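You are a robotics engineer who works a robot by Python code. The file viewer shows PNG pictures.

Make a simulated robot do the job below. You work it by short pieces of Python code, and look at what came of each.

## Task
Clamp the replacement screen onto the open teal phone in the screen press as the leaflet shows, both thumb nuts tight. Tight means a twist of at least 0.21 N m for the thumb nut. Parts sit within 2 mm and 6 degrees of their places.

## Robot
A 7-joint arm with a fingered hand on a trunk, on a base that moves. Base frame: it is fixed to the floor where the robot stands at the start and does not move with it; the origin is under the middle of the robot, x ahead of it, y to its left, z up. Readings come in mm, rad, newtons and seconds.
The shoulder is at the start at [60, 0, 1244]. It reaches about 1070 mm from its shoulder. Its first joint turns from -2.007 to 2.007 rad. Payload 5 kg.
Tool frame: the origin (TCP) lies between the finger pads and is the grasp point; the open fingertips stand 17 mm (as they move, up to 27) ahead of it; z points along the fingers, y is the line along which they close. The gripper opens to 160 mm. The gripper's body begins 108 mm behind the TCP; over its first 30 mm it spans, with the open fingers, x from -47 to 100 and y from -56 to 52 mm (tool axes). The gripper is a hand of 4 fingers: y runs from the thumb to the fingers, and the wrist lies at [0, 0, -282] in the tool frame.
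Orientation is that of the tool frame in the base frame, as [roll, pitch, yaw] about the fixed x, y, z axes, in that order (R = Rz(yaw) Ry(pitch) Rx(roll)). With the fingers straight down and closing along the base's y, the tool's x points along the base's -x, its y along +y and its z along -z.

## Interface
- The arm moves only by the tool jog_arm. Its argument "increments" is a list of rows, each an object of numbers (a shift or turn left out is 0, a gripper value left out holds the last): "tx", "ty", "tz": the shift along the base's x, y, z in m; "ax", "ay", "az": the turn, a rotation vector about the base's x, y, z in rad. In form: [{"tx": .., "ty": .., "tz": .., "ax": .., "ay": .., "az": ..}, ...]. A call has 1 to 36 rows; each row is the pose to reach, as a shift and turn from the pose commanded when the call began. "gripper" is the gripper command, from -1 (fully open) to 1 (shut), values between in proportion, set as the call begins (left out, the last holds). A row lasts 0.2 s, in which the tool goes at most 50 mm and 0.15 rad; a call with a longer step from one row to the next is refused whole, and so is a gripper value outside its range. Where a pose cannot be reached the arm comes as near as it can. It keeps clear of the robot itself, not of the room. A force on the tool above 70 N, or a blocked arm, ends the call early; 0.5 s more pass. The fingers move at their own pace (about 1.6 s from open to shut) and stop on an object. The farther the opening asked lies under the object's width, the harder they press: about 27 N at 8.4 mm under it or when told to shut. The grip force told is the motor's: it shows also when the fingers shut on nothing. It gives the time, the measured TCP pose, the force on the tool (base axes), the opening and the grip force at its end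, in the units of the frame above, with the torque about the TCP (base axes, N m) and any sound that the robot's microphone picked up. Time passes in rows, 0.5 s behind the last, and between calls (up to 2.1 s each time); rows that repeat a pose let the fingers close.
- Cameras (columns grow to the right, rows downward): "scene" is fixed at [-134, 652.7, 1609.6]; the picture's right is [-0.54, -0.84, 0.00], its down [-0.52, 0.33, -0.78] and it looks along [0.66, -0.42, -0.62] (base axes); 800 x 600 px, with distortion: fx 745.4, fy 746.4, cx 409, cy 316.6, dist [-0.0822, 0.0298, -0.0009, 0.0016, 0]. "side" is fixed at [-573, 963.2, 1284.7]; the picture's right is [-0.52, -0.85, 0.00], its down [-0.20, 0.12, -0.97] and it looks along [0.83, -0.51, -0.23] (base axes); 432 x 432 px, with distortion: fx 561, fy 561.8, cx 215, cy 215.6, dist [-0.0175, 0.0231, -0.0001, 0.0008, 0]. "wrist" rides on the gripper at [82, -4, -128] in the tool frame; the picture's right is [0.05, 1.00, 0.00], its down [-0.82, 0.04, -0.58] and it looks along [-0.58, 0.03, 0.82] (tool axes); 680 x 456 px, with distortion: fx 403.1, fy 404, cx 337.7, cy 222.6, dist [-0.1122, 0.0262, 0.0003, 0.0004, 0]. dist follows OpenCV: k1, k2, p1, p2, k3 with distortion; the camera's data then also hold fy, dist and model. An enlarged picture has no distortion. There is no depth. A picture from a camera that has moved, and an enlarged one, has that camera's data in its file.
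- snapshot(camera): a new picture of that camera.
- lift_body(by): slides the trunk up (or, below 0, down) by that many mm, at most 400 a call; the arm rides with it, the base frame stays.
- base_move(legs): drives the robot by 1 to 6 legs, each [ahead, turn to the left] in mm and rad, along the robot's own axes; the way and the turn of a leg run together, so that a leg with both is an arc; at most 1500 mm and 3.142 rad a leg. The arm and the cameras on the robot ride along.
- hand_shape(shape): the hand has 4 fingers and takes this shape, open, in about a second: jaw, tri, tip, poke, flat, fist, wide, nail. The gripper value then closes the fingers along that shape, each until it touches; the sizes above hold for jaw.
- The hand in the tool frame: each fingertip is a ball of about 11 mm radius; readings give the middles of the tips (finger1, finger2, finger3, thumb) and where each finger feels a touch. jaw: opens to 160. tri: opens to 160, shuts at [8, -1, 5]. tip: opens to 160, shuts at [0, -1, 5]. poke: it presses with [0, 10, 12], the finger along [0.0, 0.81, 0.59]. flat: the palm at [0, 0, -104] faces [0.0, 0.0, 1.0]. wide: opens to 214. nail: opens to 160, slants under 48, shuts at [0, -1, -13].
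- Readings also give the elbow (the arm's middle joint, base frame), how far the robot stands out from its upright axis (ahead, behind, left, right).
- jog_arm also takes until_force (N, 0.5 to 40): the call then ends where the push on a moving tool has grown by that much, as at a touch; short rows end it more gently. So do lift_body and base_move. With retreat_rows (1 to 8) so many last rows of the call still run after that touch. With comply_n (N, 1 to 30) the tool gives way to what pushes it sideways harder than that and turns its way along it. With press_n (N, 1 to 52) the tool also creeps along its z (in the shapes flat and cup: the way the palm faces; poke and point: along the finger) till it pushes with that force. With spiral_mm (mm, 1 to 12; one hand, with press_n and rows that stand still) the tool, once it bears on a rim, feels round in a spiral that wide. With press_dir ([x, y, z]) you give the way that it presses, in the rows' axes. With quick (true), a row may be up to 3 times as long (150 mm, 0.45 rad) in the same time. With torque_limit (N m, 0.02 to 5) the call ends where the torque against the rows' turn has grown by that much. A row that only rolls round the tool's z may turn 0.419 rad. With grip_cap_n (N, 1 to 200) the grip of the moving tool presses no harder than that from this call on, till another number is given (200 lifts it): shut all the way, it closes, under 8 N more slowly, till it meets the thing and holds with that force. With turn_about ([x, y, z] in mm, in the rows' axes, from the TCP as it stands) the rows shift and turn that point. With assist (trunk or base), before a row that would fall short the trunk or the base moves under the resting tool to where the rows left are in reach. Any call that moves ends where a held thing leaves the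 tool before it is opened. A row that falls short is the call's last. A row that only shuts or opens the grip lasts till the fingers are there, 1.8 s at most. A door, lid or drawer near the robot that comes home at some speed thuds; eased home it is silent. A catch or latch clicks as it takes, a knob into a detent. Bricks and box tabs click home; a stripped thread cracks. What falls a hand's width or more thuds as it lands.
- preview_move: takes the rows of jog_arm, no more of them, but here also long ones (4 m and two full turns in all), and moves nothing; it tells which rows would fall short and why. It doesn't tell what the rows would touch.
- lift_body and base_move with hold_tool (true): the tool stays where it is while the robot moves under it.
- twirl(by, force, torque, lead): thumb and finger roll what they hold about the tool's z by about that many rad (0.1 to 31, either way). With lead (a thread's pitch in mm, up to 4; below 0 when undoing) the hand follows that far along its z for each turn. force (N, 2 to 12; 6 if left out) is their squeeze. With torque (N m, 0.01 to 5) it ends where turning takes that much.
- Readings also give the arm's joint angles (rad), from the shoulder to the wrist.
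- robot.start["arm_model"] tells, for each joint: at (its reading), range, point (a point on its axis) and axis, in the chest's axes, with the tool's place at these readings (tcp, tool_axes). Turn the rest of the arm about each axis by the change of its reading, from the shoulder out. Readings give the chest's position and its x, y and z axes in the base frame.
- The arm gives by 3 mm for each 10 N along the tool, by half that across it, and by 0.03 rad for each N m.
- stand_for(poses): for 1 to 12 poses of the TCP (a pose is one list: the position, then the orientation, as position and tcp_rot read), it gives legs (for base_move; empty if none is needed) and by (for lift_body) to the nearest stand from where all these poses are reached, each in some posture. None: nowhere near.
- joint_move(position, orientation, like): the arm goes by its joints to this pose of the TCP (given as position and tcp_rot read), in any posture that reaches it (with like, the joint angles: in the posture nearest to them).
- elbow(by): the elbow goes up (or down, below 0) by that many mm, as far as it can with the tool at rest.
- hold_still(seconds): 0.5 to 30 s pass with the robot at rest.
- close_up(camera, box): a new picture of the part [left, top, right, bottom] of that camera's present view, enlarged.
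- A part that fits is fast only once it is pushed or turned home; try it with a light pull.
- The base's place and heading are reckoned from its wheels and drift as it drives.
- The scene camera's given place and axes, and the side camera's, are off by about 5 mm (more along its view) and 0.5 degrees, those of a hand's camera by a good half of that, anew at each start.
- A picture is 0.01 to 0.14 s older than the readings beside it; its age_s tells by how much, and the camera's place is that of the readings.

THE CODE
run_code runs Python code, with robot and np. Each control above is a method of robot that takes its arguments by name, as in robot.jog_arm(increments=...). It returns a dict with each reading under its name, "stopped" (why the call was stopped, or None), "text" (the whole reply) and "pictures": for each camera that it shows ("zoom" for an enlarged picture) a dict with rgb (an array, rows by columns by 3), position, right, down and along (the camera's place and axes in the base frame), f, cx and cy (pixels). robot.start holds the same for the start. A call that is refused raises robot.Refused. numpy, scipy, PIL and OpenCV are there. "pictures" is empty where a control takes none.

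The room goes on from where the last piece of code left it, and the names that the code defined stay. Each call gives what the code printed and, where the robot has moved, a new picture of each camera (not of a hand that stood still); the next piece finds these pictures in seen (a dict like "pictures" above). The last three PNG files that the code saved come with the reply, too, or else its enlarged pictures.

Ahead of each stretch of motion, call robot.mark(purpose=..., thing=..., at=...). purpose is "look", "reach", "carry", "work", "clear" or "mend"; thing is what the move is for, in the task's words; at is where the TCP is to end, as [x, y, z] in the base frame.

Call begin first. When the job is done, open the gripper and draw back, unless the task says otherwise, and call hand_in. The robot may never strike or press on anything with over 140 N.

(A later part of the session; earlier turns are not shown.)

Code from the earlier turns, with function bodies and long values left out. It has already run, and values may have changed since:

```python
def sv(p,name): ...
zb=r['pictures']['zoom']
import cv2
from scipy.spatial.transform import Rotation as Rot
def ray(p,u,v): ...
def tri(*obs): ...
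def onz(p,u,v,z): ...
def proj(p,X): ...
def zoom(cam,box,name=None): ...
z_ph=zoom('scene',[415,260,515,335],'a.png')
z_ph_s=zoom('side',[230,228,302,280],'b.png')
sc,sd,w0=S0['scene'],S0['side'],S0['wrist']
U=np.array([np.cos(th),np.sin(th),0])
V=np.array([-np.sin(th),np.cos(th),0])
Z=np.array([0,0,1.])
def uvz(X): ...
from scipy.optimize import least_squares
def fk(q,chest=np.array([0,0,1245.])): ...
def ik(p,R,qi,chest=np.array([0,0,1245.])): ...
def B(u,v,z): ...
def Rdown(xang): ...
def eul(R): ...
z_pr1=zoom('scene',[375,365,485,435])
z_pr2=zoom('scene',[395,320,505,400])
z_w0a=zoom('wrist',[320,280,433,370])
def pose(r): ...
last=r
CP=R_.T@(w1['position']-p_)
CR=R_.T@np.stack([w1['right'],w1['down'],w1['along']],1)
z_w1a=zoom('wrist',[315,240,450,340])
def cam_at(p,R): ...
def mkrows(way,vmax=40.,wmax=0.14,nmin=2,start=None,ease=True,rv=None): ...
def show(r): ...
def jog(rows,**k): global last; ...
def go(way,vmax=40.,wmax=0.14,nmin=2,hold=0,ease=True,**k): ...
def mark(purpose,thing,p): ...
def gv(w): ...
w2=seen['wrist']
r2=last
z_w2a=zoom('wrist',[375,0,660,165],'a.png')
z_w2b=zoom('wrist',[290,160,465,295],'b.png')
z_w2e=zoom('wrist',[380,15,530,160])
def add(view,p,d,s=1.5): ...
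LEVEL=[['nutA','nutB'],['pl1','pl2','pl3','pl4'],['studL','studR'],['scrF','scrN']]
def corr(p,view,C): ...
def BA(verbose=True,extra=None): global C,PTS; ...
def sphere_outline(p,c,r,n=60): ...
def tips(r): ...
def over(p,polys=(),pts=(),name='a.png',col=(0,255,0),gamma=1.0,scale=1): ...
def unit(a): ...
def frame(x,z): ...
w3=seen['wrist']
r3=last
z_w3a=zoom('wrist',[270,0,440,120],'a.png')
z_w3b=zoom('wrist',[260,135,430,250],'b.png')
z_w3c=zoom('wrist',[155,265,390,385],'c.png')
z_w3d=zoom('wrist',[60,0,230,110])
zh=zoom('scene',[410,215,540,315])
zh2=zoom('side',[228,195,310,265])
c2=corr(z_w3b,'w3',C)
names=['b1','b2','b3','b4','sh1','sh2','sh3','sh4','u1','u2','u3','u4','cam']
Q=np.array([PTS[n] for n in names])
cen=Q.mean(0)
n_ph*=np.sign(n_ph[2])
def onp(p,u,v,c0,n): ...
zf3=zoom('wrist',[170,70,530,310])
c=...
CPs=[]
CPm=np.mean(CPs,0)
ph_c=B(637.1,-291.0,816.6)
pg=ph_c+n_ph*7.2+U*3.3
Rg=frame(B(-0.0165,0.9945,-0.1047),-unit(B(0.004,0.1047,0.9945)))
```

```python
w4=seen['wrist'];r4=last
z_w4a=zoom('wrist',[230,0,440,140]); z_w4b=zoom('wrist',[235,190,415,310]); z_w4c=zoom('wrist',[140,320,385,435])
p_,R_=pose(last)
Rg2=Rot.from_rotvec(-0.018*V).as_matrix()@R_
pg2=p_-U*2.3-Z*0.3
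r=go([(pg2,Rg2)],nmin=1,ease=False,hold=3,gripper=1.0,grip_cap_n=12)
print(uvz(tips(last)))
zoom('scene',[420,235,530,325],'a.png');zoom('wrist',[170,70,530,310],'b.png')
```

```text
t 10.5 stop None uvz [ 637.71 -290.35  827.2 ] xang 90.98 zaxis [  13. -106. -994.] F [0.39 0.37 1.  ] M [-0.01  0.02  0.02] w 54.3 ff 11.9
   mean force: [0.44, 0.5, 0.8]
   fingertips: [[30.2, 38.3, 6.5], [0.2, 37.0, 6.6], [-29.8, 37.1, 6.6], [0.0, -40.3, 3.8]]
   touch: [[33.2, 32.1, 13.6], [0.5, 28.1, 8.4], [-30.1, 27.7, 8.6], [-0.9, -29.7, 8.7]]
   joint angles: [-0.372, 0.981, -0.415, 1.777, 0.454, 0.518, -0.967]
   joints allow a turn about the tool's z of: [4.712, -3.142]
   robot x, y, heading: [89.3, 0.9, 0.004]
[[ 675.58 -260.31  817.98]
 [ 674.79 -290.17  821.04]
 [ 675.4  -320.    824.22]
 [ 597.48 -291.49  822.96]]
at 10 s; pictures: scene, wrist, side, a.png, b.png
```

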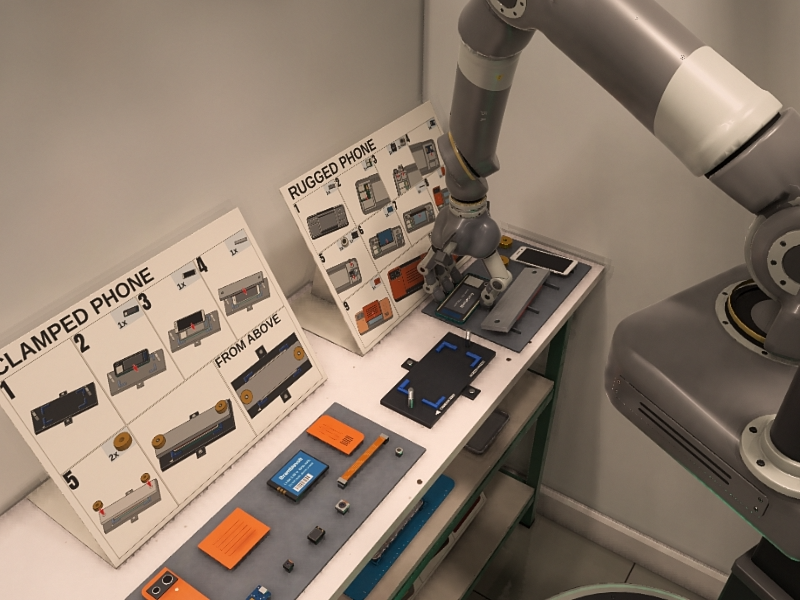

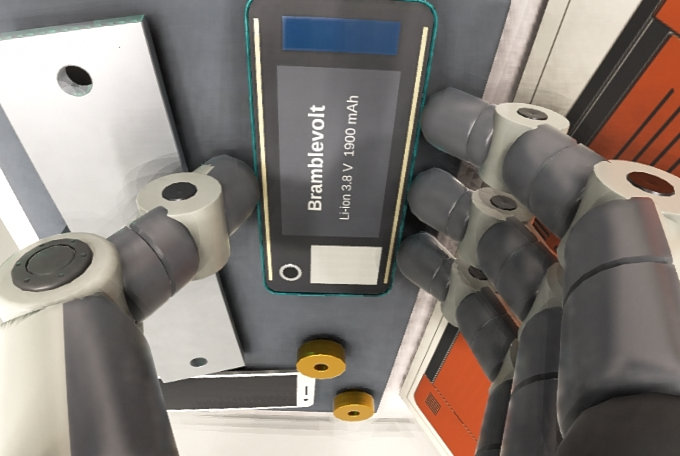

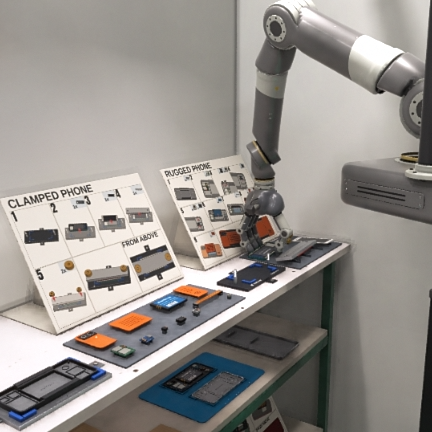

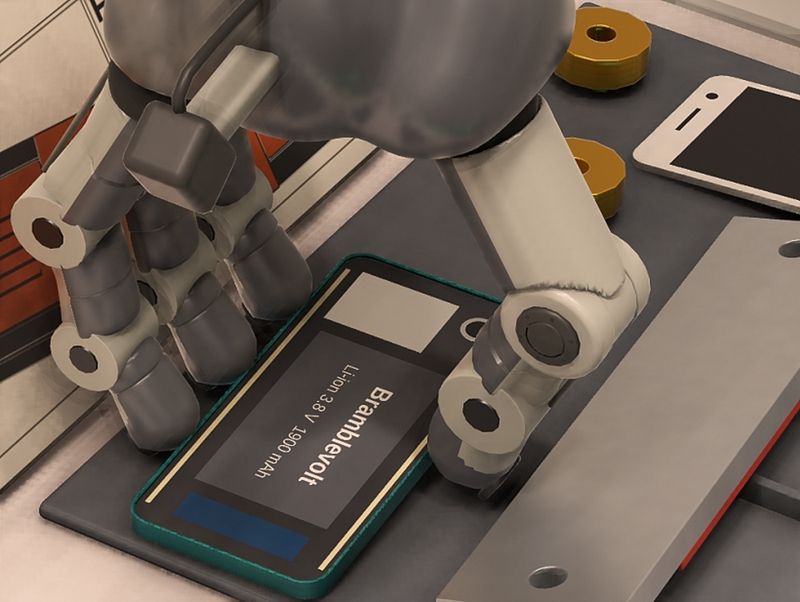

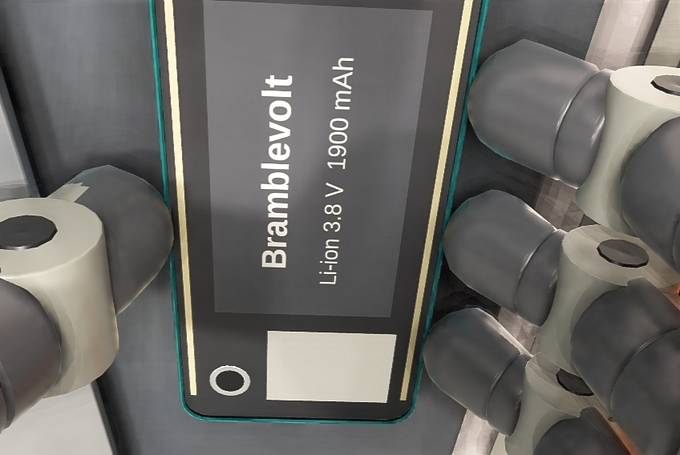

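```python
r5=last;w5=seen['wrist']
z_w5a=zoom('wrist',[230,0,440,140]); z_w5b=zoom('wrist',[235,190,415,310])
over(z_pr1,name='a.png',gamma=0.7);over(z_pr2,name='b.png',gamma=0.7);over(z_w2e,name='c.png',gamma=0.7,scale=1.5)
```

```text
at 10 s; pictures: a.png, b.png, c.png
```

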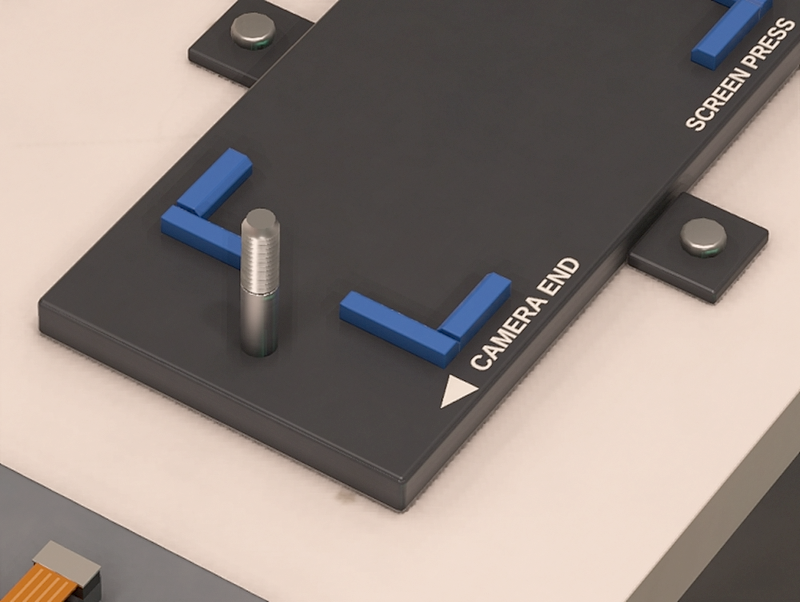

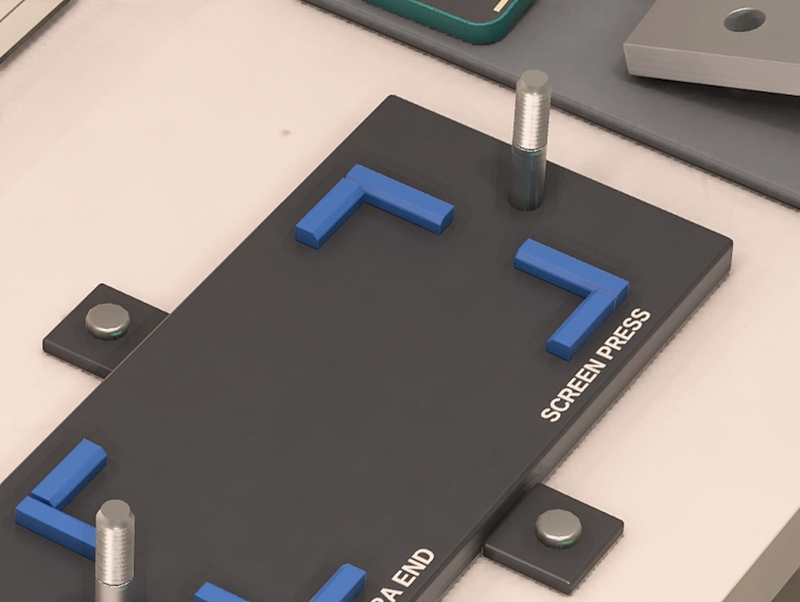

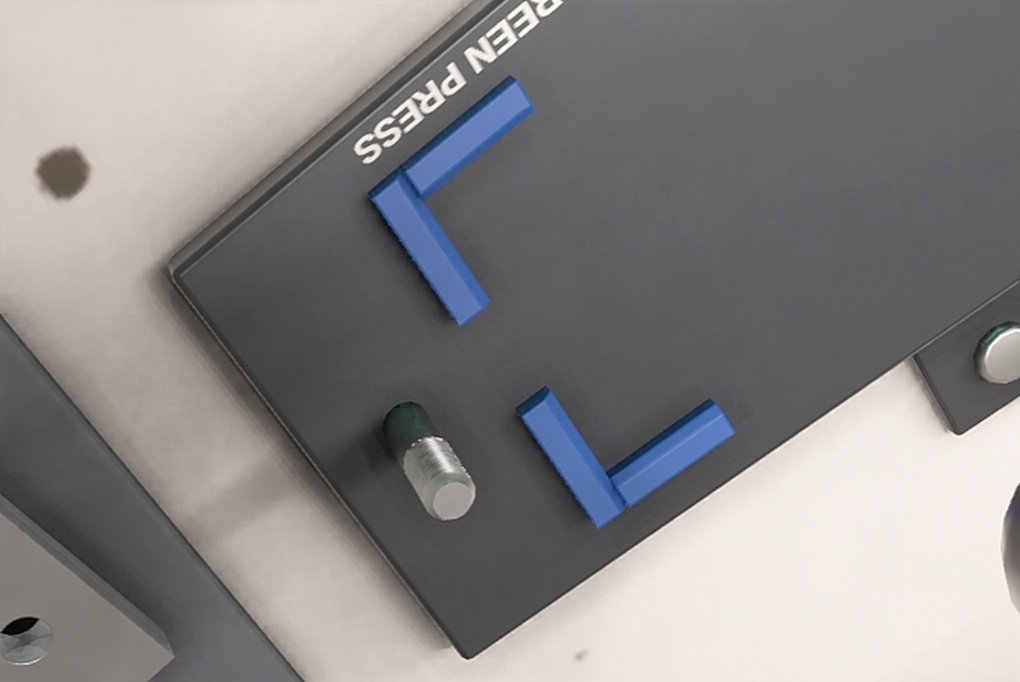

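```python
add('scene',z_pr2,dict(bkRF=(357,164),bkRN=(628,281),studR=(533,77),pl1=(391,95),pl2=(733,240),speck=(286,133)),2)
add('scene',z_pr1,dict(bkLF=(162,217),studL=(260,217),pl3=(403,483),pl4=(38,302),scrN=(704,234),scrF=(253,27)),2)
add('w2',z_w2e,dict(bkRF=(399,352),bkRN=(247,132),studR=(301,333),speck=(387,437),spot=(42,114)),2);add('w2',z_w2a,dict(bkLF=(635,55)),2)
LEVEL+= [['bkRF','bkRN','bkLF'],['spot','speck']]
def ex(X,C_): return np.array([(np.mean([X[n][2] for n in('b1','b2','b3','b4')])+1.2-818.6)/0.4])
BA(verbose=False,extra=ex)
print(C['wrist'][:3],np.degrees(C['wrist'][3:]))
for n in ['bkRF','bkRN','bkLF','studL','studR','pl1','pl2','pl3','pl4','scrF','scrN','spot','mat1','matc','b1','b2','b3','b4']: print(n,uvz(PTS[n]))
p5,R5=pose(r5)
pc=(PTS['studL']+PTS['studR'])/2; pdir=unit(PTS['studL']-PTS['studR']); pdir[2]=0
print('press',uvz(pc),np.degrees(np.arctan2(pdir@V,pdir@U)))
```

```text
[-0.56  3.3   5.39] [-0.11 -0.04  0.08]
bkRF [ 606.63 -167.8   815.35]
bkRN [ 535.52 -167.34  815.35]
bkLF [607.76 -31.35 815.35]
studL [572.65 -15.42 846.84]
studR [ 570.98 -183.11  846.85]
pl1 [ 615.61 -198.44  810.61]
pl2 [ 525.01 -197.36  810.63]
pl3 [526.86   0.92 810.63]
pl4 [617.43   0.37 810.61]
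scrF [629.87 -99.83 807.17]
scrN [513.74 -98.76 807.16]
spot [ 503.19 -202.43  801.13]
mat1 [ 492.07 -526.81  804.77]
matc [ 690.37 -227.5   803.44]
b1 [ 657.61 -318.15  820.65]
b2 [ 617.58 -318.46  820.94]
b3 [ 616.53 -250.83  814.43]
b4 [ 656.43 -250.69  813.47]
press [571.82 -99.27 846.85] 89.43011501406242
at 10 s; pictures: none, as the robot has not moved
```

```python
names=['b1','b2','b3','b4','sh1','sh2','sh3','sh4','u1','u2','u3','u4','cam']
Q=np.array([PTS[n] for n in names]);cen=Q.mean(0)
n_ph=unit(B(0.004,0.1047,0.9945))
c=corr(z_w3a,'w3',C);c2=corr(z_w3b,'w3',C)
E=lambda cc,q:onp(cc,*q,cen+n_ph*1.0,n_ph)
nearE=np.array([E(c,(71,60)),E(c,(78,440)),E(c2,(97,10)),E(c2,(107,350))]);farE=np.array([E(c,(598,70)),E(c,(546,440)),E(c2,(587,10)),E(c2,(528,360))])
xl=unit((nearE[3]-nearE[0])+(farE[3]-farE[0]))   # toward the camera end
Rph0=frame(xl,n_ph)
cb=corr(z_w4a,'w4',C)
endC=np.array([E(c2,(200,416)),E(c2,(440,424))]);endB=np.array([E(corr(z_w2b,'w2',C),q) for q in [(484,62),(566,160)]])
Lc=lambda X:(X-cen)@Rph0
print(Lc(nearE),Lc(farE),Lc(endC),Lc(endB),Lc(Q))
ph0=cen+Rph0@np.array([(Lc(endC)[:,0].mean()+Lc(endB)[:,0].mean())/2,(Lc(nearE)[:,1].mean()+Lc(farE)[:,1].mean())/2,1.0])
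PHM={n:(PTS[n]-ph0)@Rph0 for n in names};print(uvz(ph0))
Tp=R5.T@(ph0-p5);TR=R5.T@Rph0;print(Tp,TR)
pocket=B(571.7,-99.4,818.6);Rpk=frame(pdir,Z)
Rt=Rpk@TR.T;pt=pocket-Rt@Tp;print(uvz(pt))
def Rz(d): return Rot.from_rotvec(Z*np.radians(d)).as_matrix()
way=[(p5+n_ph*22,R5),(B(625,-262,888),Rz(150)@Rt),(B(598,-185,905),Rz(90)@Rt),(B(578,-120,892),Rz(25)@Rt),(pt+Z*45,Rt)]
rows=mkrows(way,vmax=[10,30,40,40,20]);print(len(rows),robot.preview_move(increments=rows)['text'])
```

```text
[[-52.53 -29.93   1.  ]
 [ -9.18 -30.33   1.  ]
 [  1.32 -29.97   1.  ]
 [ 51.29 -29.85   1.  ]] [[-54.63  28.36   1.  ]
 [-12.28  29.51   1.  ]
 [ -1.7   28.45   1.  ]
 [ 50.05  28.28   1.  ]] [[ 62.17 -16.92   1.  ]
 [ 61.9   17.24   1.  ]] [[-62.55 -20.     1.  ]
 [-61.54  18.59   1.  ]] [[ 28.02  19.19  -0.21]
 [ 27.71 -20.84  -0.12]
 [-40.24 -20.79   0.49]
 [-39.83  19.11  -0.29]
 [ 54.82  21.09   0.03]
 [ 54.63  -8.89   0.21]
 [ 32.95  -8.85   0.15]
 [ 32.89  21.02   0.21]
 [-44.79  17.34  -0.31]
 [-45.08 -18.88   0.45]
 [-55.07 -18.79   0.08]
 [-54.81  17.14  -0.43]
 [ 48.8  -17.85  -0.24]]
[ 637.29 -290.47  819.03]
[ 0.76 -0.52  8.13] [[-1.   -0.   -0.  ]
 [-0.    1.    0.02]
 [ 0.    0.02 -1.  ]]
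[571.33 -98.65 826.74]
33 every row is in reach
fingertips at the last pose, as now bent (base frame): [[540.0, 102.0, 867.0], [529.0, 130.0, 866.0], [517.0, 158.0, 866.0], [600.0, 161.0, 867.0]]
at 10 s; pictures: scene, wrist, side
```

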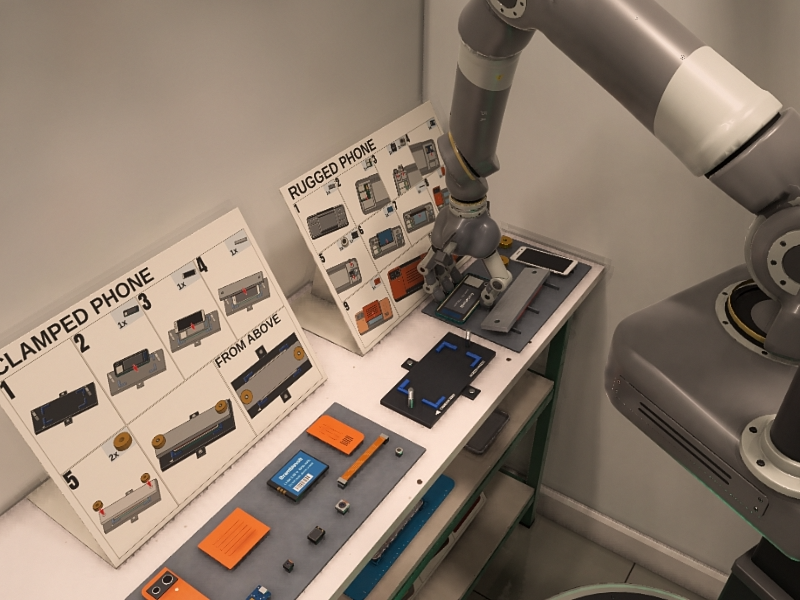

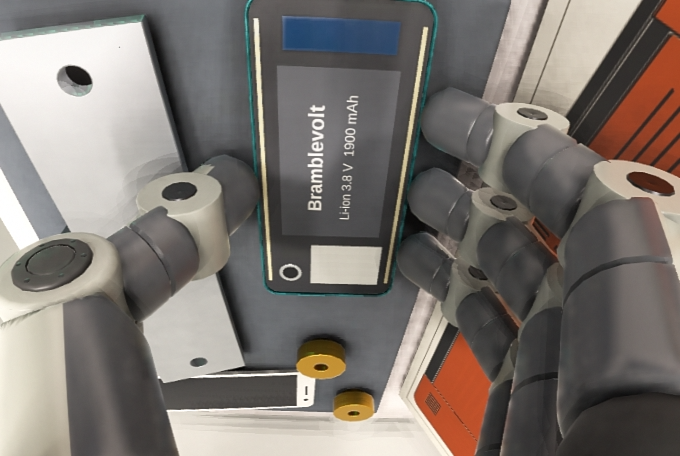

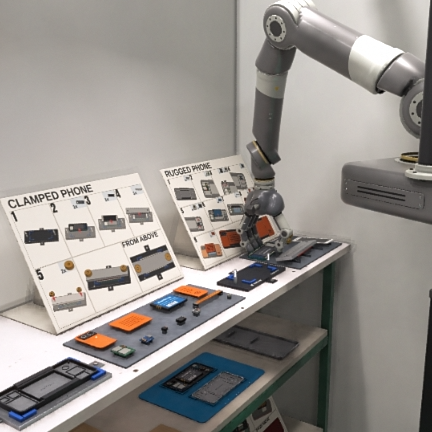

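```python
mark('carry','teal phone',pt)
r=jog(rows+[rows[-1]])
r6=last
w6=robot.snapshot(camera='wrist')['pictures']['wrist']
z_w6a=zoom('wrist',[230,0,440,140],'a.png'); z_w6b=zoom('wrist',[235,200,415,330],'b.png')
z_s6=zoom('scene',[375,300,505,435],'c.png');z_d6=zoom('side',[212,225,292,300])
```

```text
t 11.7 stop stopped in row 4: the held thing left the tool; the commanded pose is now the measured one uvz [ 639.22 -289.94  839.5 ] xang 91.09 zaxis [  15. -108. -994.] F [-0.61  0.6  -0.1 ] M [ 0.04 -0.01 -0.02] w 32.9 ff 12.5
   fingertips: [[30.3, 24.5, 5.2], [-0.2, 24.4, 4.6], [-29.8, 24.0, 5.4], [-0.2, -20.6, 0.8]]
   joint angles: [-0.384, 0.956, -0.428, 1.785, 0.435, 0.538, -0.96]
   joints allow a turn about the tool's z of: [4.712, -3.142]
   robot x, y, heading: [89.4, 0.9, 0.004]
   stopped in row 4: the held thing left the tool; the commanded pose is now the measured one
at 13 s; pictures: scene, wrist, side, a.png, b.png, c.png
```

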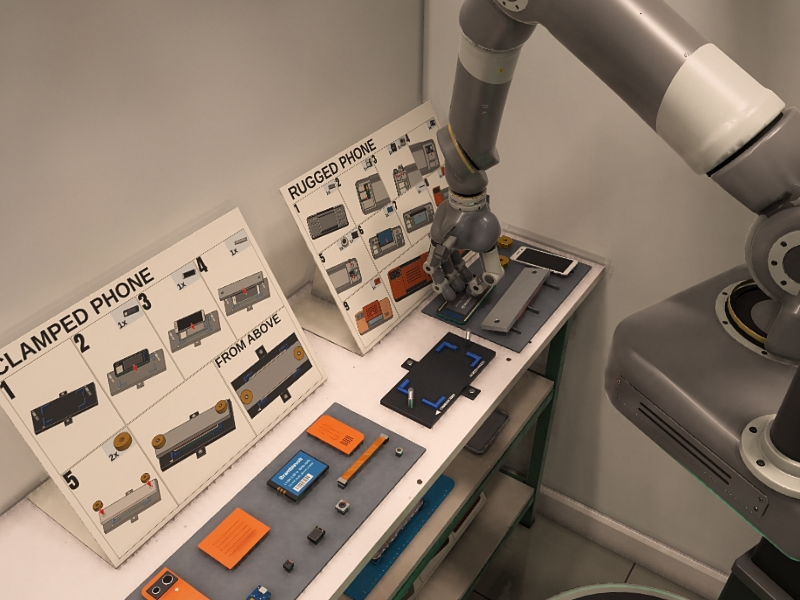

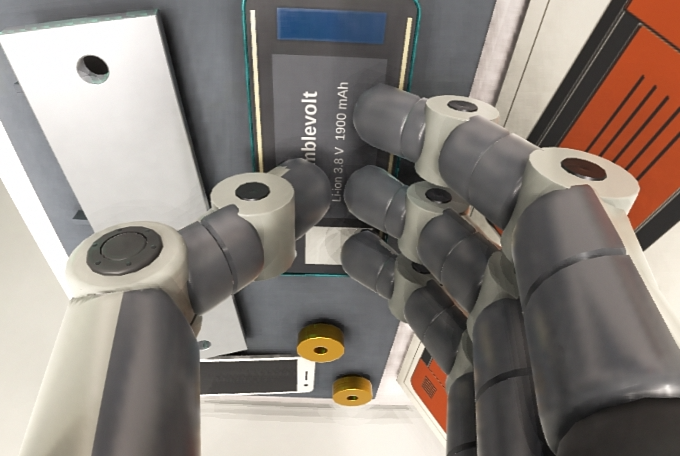

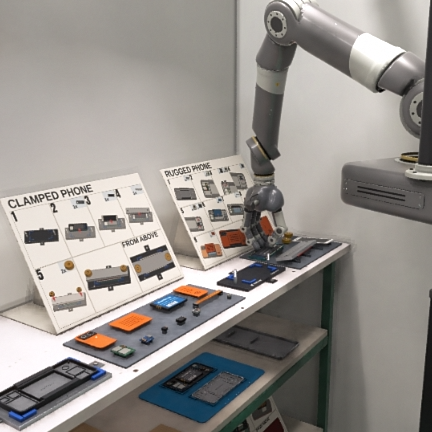

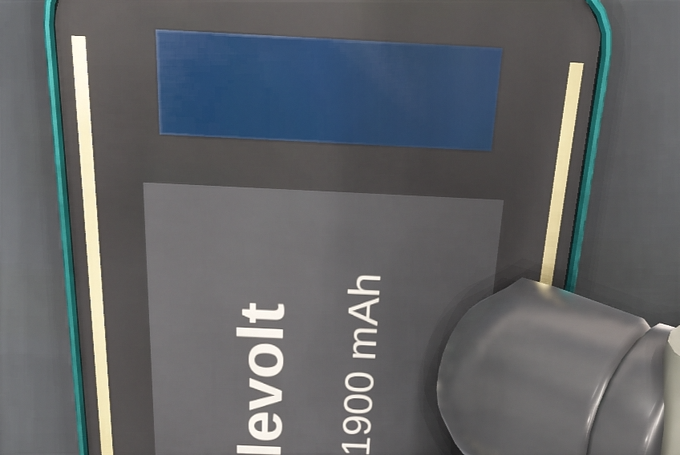

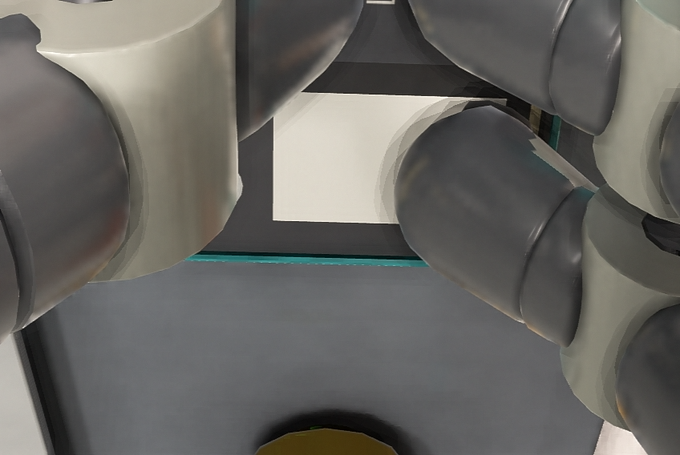

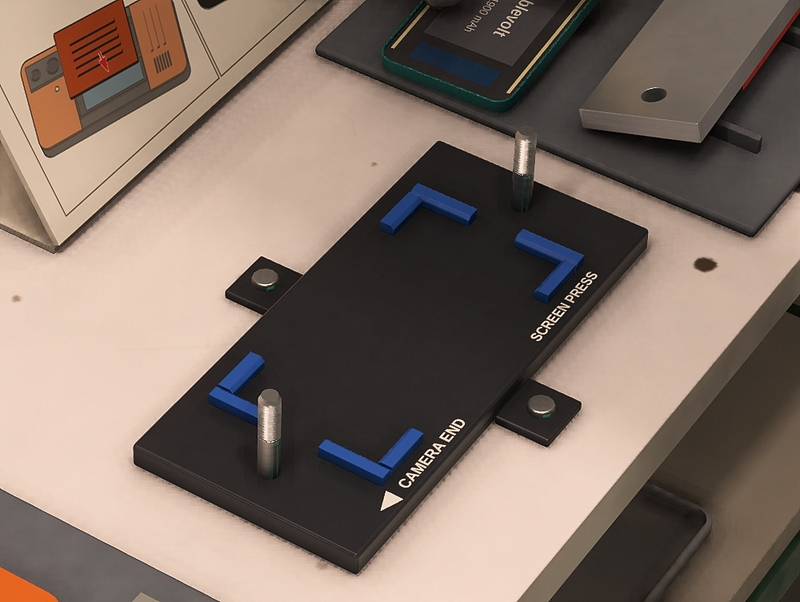

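```python
def fitpose(obs,model,p0,R0,verbose=True,prior=None):
    """obs: list of (corrected picture, name, u, v, sigma)"""
    def f(x):
        R=Rot.from_rotvec(x[3:]).as_matrix()@R0;p=p0+x[:3]
        out=[(proj(c,p+R@model[n])[0]-(u,v))/s for c,n,u,v,s in obs]
        if prior is not None: out.append(x/prior)
        return np.concatenate(out)
    s=least_squares(f,np.zeros(6))
    if verbose: print('rms',np.sqrt((s.fun**2).mean()).round(2),'shift',uvz(s.x[:3]),'turn deg',uvz(np.degrees(s.x[3:])))
    return p0+s.x[:3],Rot.from_rotvec(s.x[3:]).as_matrix()@R0
def ob(p,view,d,s=2): c=corr(p,view,C);return [(c,n,u,v,s) for n,(u,v) in d.items()]
o=ob(z_w6a,'w6',dict(u3=(156,29),u4=(502,48),u1=(492,151),u2=(160,135),b3=(144,182),b4=(503,200)))+ob(z_w6b,'w6',dict(sh2=(273,220)))+ob(z_s6,'scene',dict(u3=(490,88),u4=(405,58),u2=(502,70)))
pp,RR=fitpose(o,PHM,ph0,Rph0,prior=np.array([5,5,1,.01,.01,.1]))
zq=zoom('scene',[420,245,530,325],'a.png')
print(robot.snapshot(camera='side')['text'])
```

```text
rms 0.54 shift [-1.84  1.37  0.08] turn deg [-0.14  0.14  0.24]
taken
at 13 s; pictures: a.png
```

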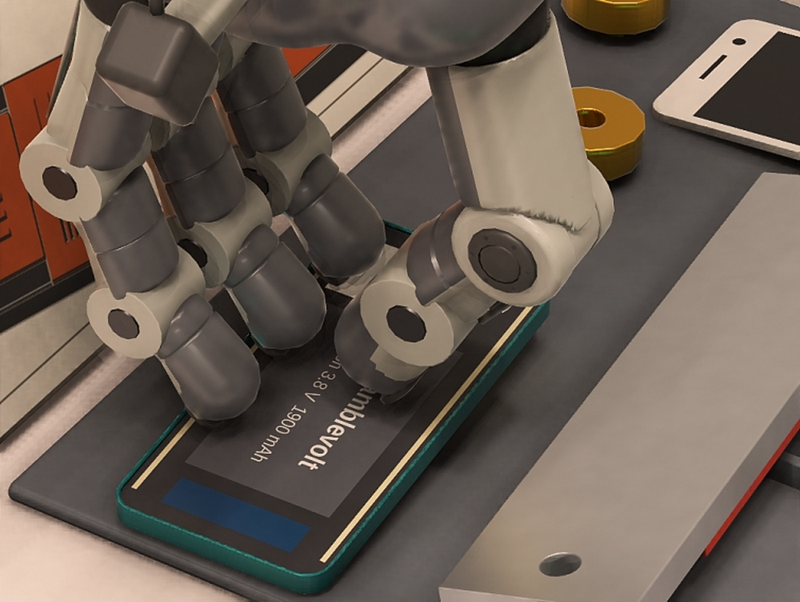

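```python
ph1,Rph1=pp,RR
xa=-Rph1[:,0]
Rg=frame(xa,unit(-n_ph+U*0.052))
mid=ph1-xa*6.0
tipsC=np.array([[30,37.6,6.5],[0,37.3,6.5],[-30,37.3,6.5],[0,-40.3,4.0]])
pg=mid+Rg[:,1]*0.9
pg=pg+n_ph*(818.0-(pg+Rg@tipsC[0])[2])
print('closed tips in phone frame',((pg+tipsC@Rg.T)-ph1)@Rph1, uvz(pg+tipsC@Rg.T))
pgo=pg+U*3.0
p_,R_=pose(last)
top=pgo+n_ph*17
rows=mkrows([(top,Rg)],nmin=2,ease=False);rows+=[rows[-1]]*2
rows+=[mkrows([(pgo+n_ph*h,Rg)],nmin=1,ease=False)[-1] for h in (13,8,4,1.5,0)]
mark('mend','teal phone',pg)
r=jog(rows,gripper=gv(67),until_force=4)
print(uvz(tips(last)))
zoom('scene',[420,245,530,325],'a.png');zoom('wrist',[170,70,530,310],'b.png')
```

```text
closed tips in phone frame [[-23.99  38.78   1.74]
 [  6.01  38.48   1.69]
 [ 36.01  38.48   1.65]
 [  6.01 -39.14  -0.  ]] [[ 673.73 -264.29  817.97]
 [ 674.05 -294.12  821.12]
 [ 674.68 -323.94  824.29]
 [ 596.44 -295.85  820.08]]
t 15.1 stop None uvz [ 639.63 -294.62  826.  ] xang 91.38 zaxis [  46. -105. -993.] F [ 0.61 -0.83  1.2 ] M [-0.03  0.05 -0.02] w 66.0 ff 0.0
   fingertips: [[29.7, 43.2, 5.4], [0.3, 44.5, 5.5], [-30.1, 44.2, 6.0], [-0.2, -45.9, 4.2]]
   touch: [-, -, -, [0.2, -48.9, 7.4]]
   joint angles: [-0.33, 0.965, -0.374, 1.796, 0.475, 0.464, -0.99]
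   joints allow a turn about the tool's z of: [4.712, -3.142]
   robot x, y, heading: [89.3, 0.9, 0.004]
[[ 682.31 -264.42  819.37]
 [ 684.32 -293.62  822.43]
 [ 684.77 -323.9   825.14]
 [ 593.99 -296.57  819.86]]
at 15 s; pictures: scene, wrist, side, a.png, b.png
```

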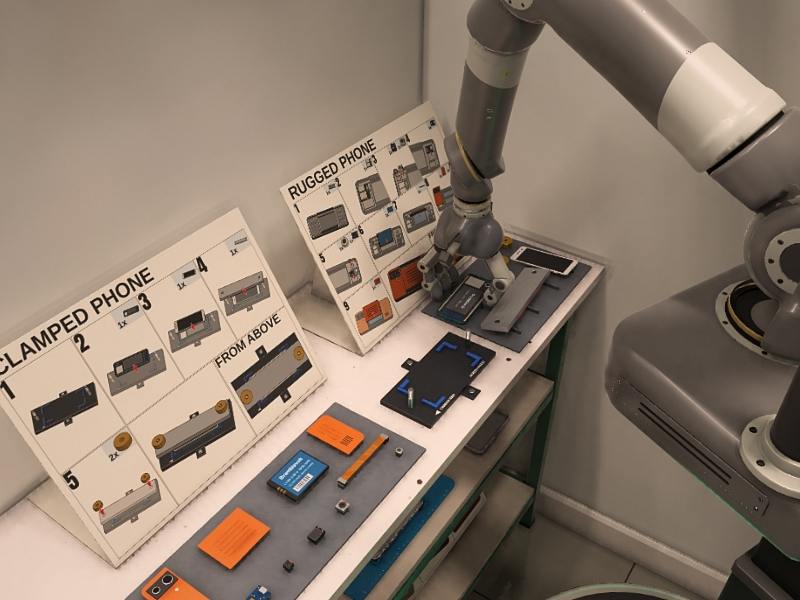

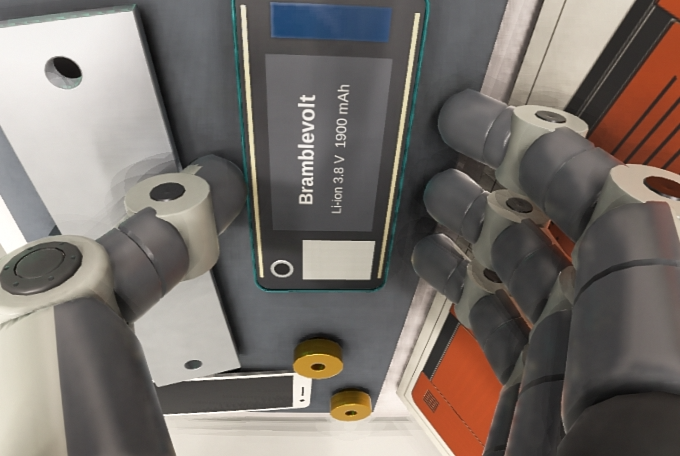

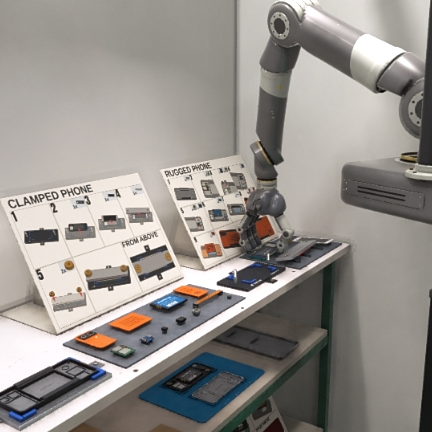

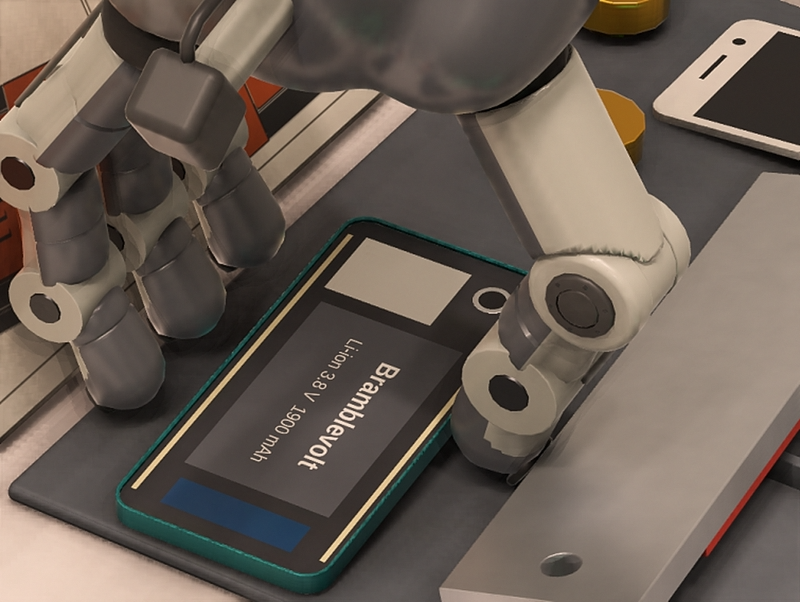

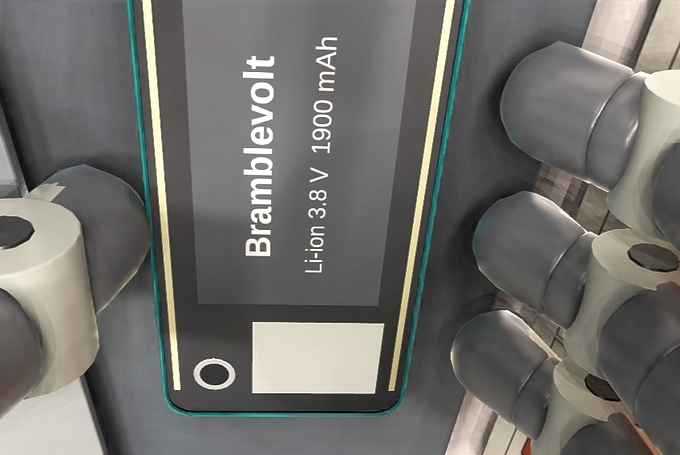

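```python
p_,R_=pose(last)
r=go([(p_-U*2.0-Z*0.4,R_)],nmin=1,ease=False,hold=3,gripper=1.0,grip_cap_n=15)
print(uvz(tips(last)))
r5=last
z_w5a=zoom('wrist',[230,0,440,140],'a.png'); z_w5b=zoom('wrist',[235,190,415,310],'b.png')
```

```text
t 16.4 stop None uvz [ 637.56 -294.34  825.5 ] xang 91.27 zaxis [  46. -103. -994.] F [1.07 0.18 2.4 ] M [0.02 0.03 0.01] w 54.9 ff 15.3
   mean force: [1.15, 1.14, 1.55]
   fingertips: [[29.1, 34.8, 5.5], [0.3, 34.5, 7.1], [-30.6, 34.9, 6.1], [0.1, -44.2, 4.4]]
   touch: [[30.2, 25.9, 7.7], [0.7, 25.6, 7.7], [-29.8, 26.2, 8.4], [2.2, -38.4, 8.3]]
   joint angles: [-0.325, 0.962, -0.37, 1.803, 0.478, 0.457, -0.993]
   joints allow a turn about the tool's z of: [4.712, -3.142]
   robot x, y, heading: [89.3, 0.9, 0.004]
[[ 671.93 -265.05  818.52]
 [ 672.33 -293.86  819.91]
 [ 673.37 -324.47  824.13]
 [ 593.62 -295.87  819.2 ]]
at 16 s; pictures: scene, wrist, side, a.png, b.png
```

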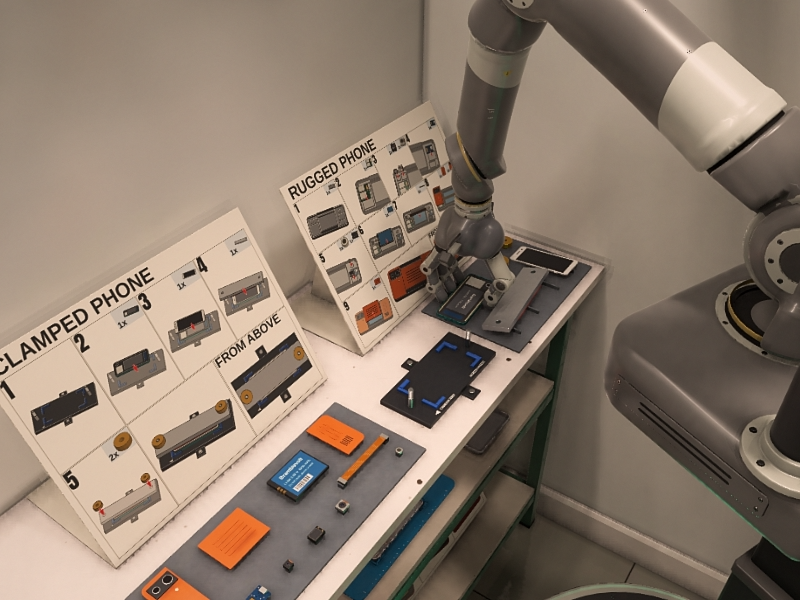

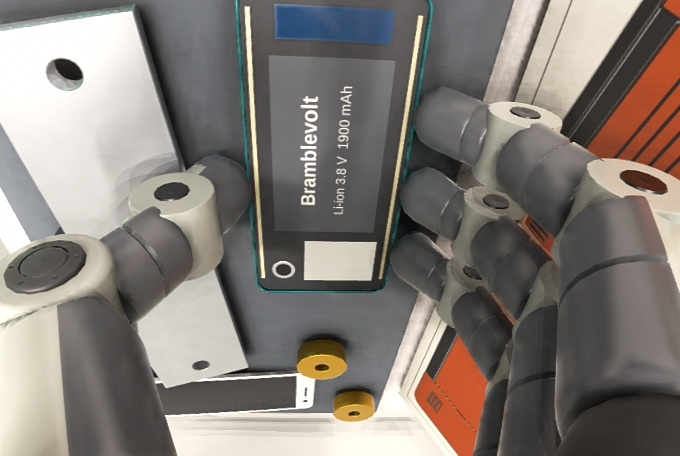

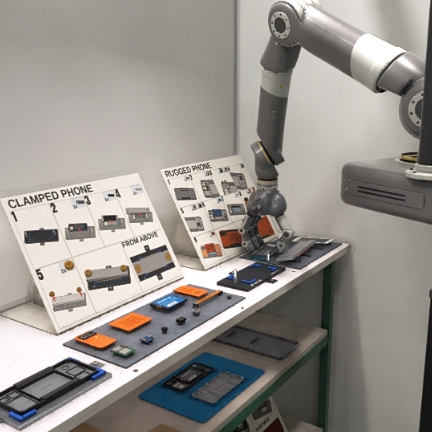

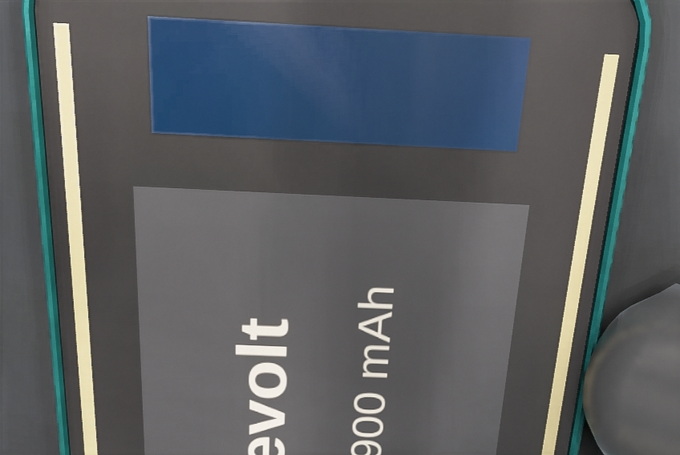

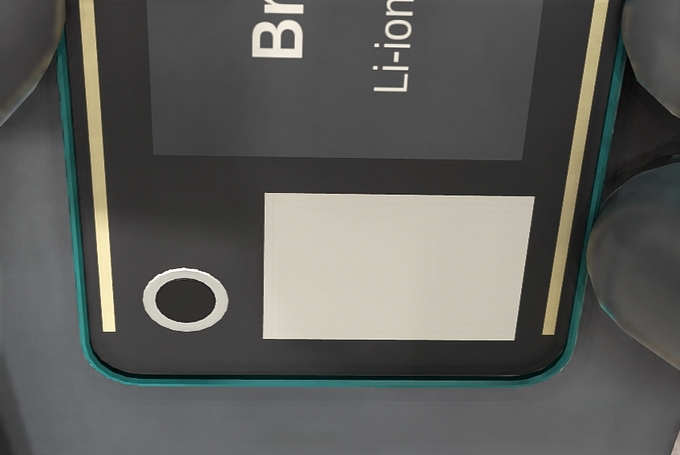

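```python
p_,R_=pose(last)
mark('carry','teal phone',pt)
rows=[mkrows([(p_+U*a+n_ph*h,R_)],nmin=1,ease=False)[-1] for a,h in ((1.5,1),(2.5,4),(3,9),(3,16),(3,24),(3,28))]
r=jog(rows)
r7=last
z_w7a=zoom('wrist',[230,0,440,140],'a.png'); z_w7b=zoom('wrist',[235,190,415,310],'b.png')
zoom('side',[228,205,310,275],'c.png')
```

```text
t 18.0 stop None uvz [ 640.04 -291.51  854.1 ] xang 91.27 zaxis [  47. -105. -993.] F [ 0.73 -0.33 -0.6 ] M [-0.04  0.01  0.03] w 45.2 ff 15.1
   fingertips: [[29.6, 29.6, 6.5], [-0.2, 30.0, 7.1], [-30.4, 30.2, 5.7], [-0.2, -37.6, 4.4]]
   touch: [[25.8, 29.1, 17.9], [-2.8, 28.3, 19.4], [-36.7, 29.7, 18.1], [-0.7, -27.7, 5.6]]
   joint angles: [-0.356, 0.908, -0.401, 1.822, 0.442, 0.503, -0.977]
   joints allow a turn about the tool's z of: [4.712, -3.142]
   robot x, y, heading: [89.3, 0.9, 0.004]
at 18 s; pictures: scene, wrist, side, a.png, b.png, c.png
```

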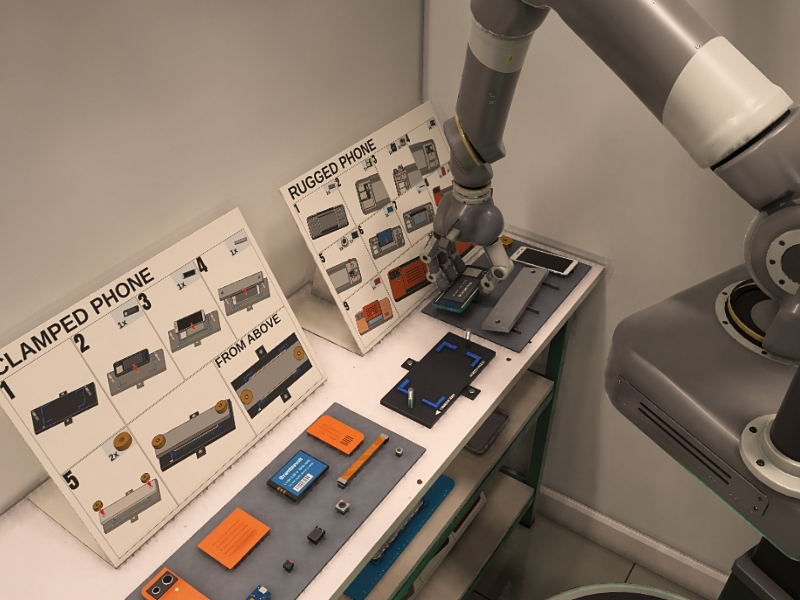

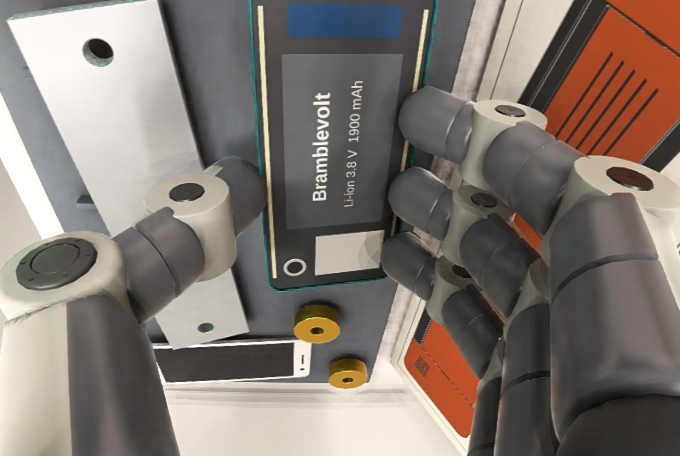

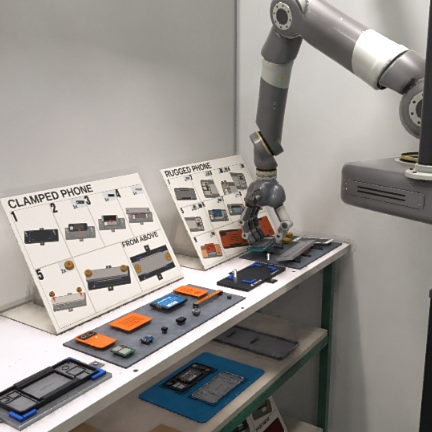

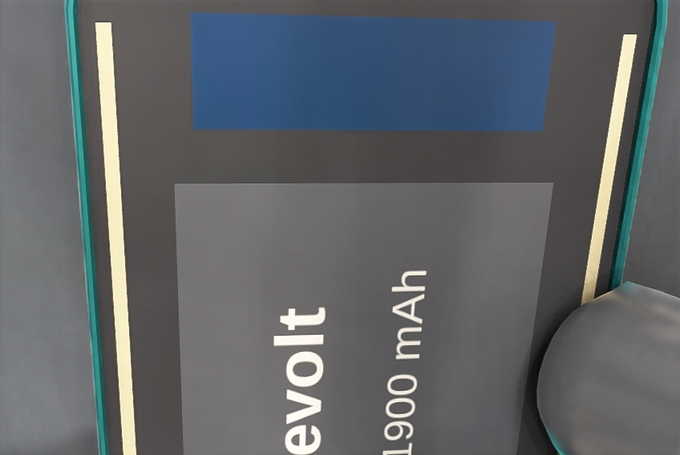

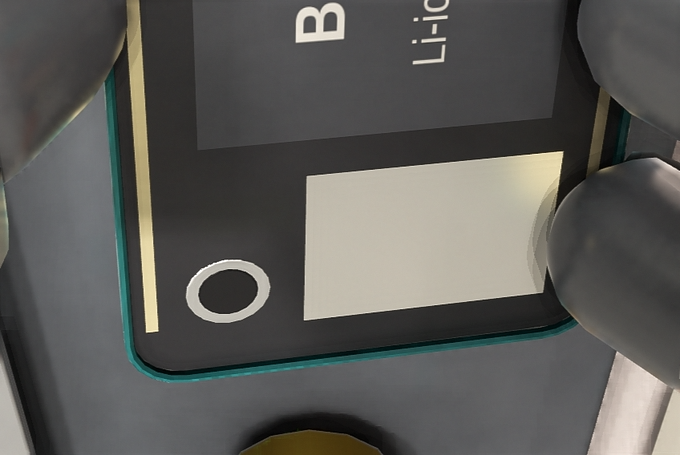

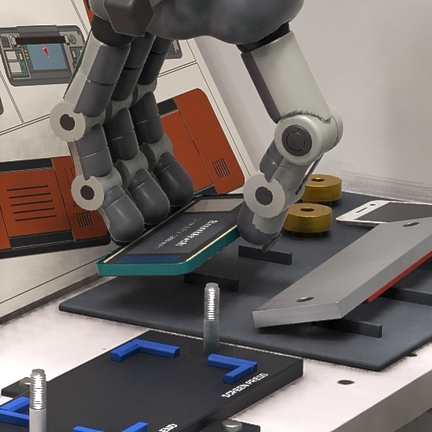

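```python
za=zoom('wrist',[230,0,440,140]); zb2=zoom('wrist',[235,190,415,310])
def shift(a,b):
    g=lambda z:cv2.cvtColor(z['rgb'].astype(np.uint8),cv2.COLOR_RGB2GRAY).astype(np.float32)
    return cv2.phaseCorrelate(g(a),g(b))
print(shift(z_w7a,za),shift(z_w7b,zb2))
zz=zoom('side',[232,222,282,268]);over(zz,name='a.png',scale=2,gamma=0.8)
zz=zoom('scene',[425,250,510,320]);over(zz,name='b.png',gamma=0.8)
zz=zoom('wrist',[370,70,500,290]);over(zz,name='c.png',gamma=0.8,scale=1.5)
o=ob(z_w7a,'w7',dict(u3=(191,13),u4=(556,22),u1=(543,131),u2=(192,130),b3=(175,183),b4=(553,183)))+ob(z_w7b,'w7',dict(b2=(198,149),b1=(552,117),sh3=(307,177),sh4=(563,151),sh1=(543,293),sh2=(304,320),cam=(228,291)))
p7,R7=pose(r7)
pp,RR=fitpose(o,PHM,ph1+n_ph*25,Rph1)
Tp=R7.T@(pp-p7);TR=R7.T@RR;print(uvz(pp),Tp,TR)
for t in [[25.8, 29.1, 17.9], [-2.8, 28.3, 19.4], [-36.7, 29.7, 18.1], [-0.7, -27.7, 5.6]]+r7['fingertips']: print((np.array(t)-Tp)@TR)
```

```text
((0.007524000981618428, 0.008095261311041213), 0.9894663968351152) ((0.006073798790282581, -0.006821310392382429), 0.9949984040525225)
rms 0.32 shift [ 5.04  0.41 -1.35] turn deg [ 0.77  9.65 -0.67]
[ 640.58 -286.07  842.63] [ 6.61  0.17 10.85] [[-1.    0.01 -0.02]
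 [ 0.    0.98  0.22]
 [ 0.02  0.22 -0.98]]
[-18.98  29.89  -0.82]
[ 9.63 29.26 -2.02]
[43.51 30.12  0.07]
[  7.15 -28.39  -0.88]
[-22.97  27.9   10.35]
[ 6.84 28.23 10.31]
[37.01 27.93 12.18]
[  6.6  -38.31  -1.89]
at 18 s; pictures: a.png, b.png, c.png
```

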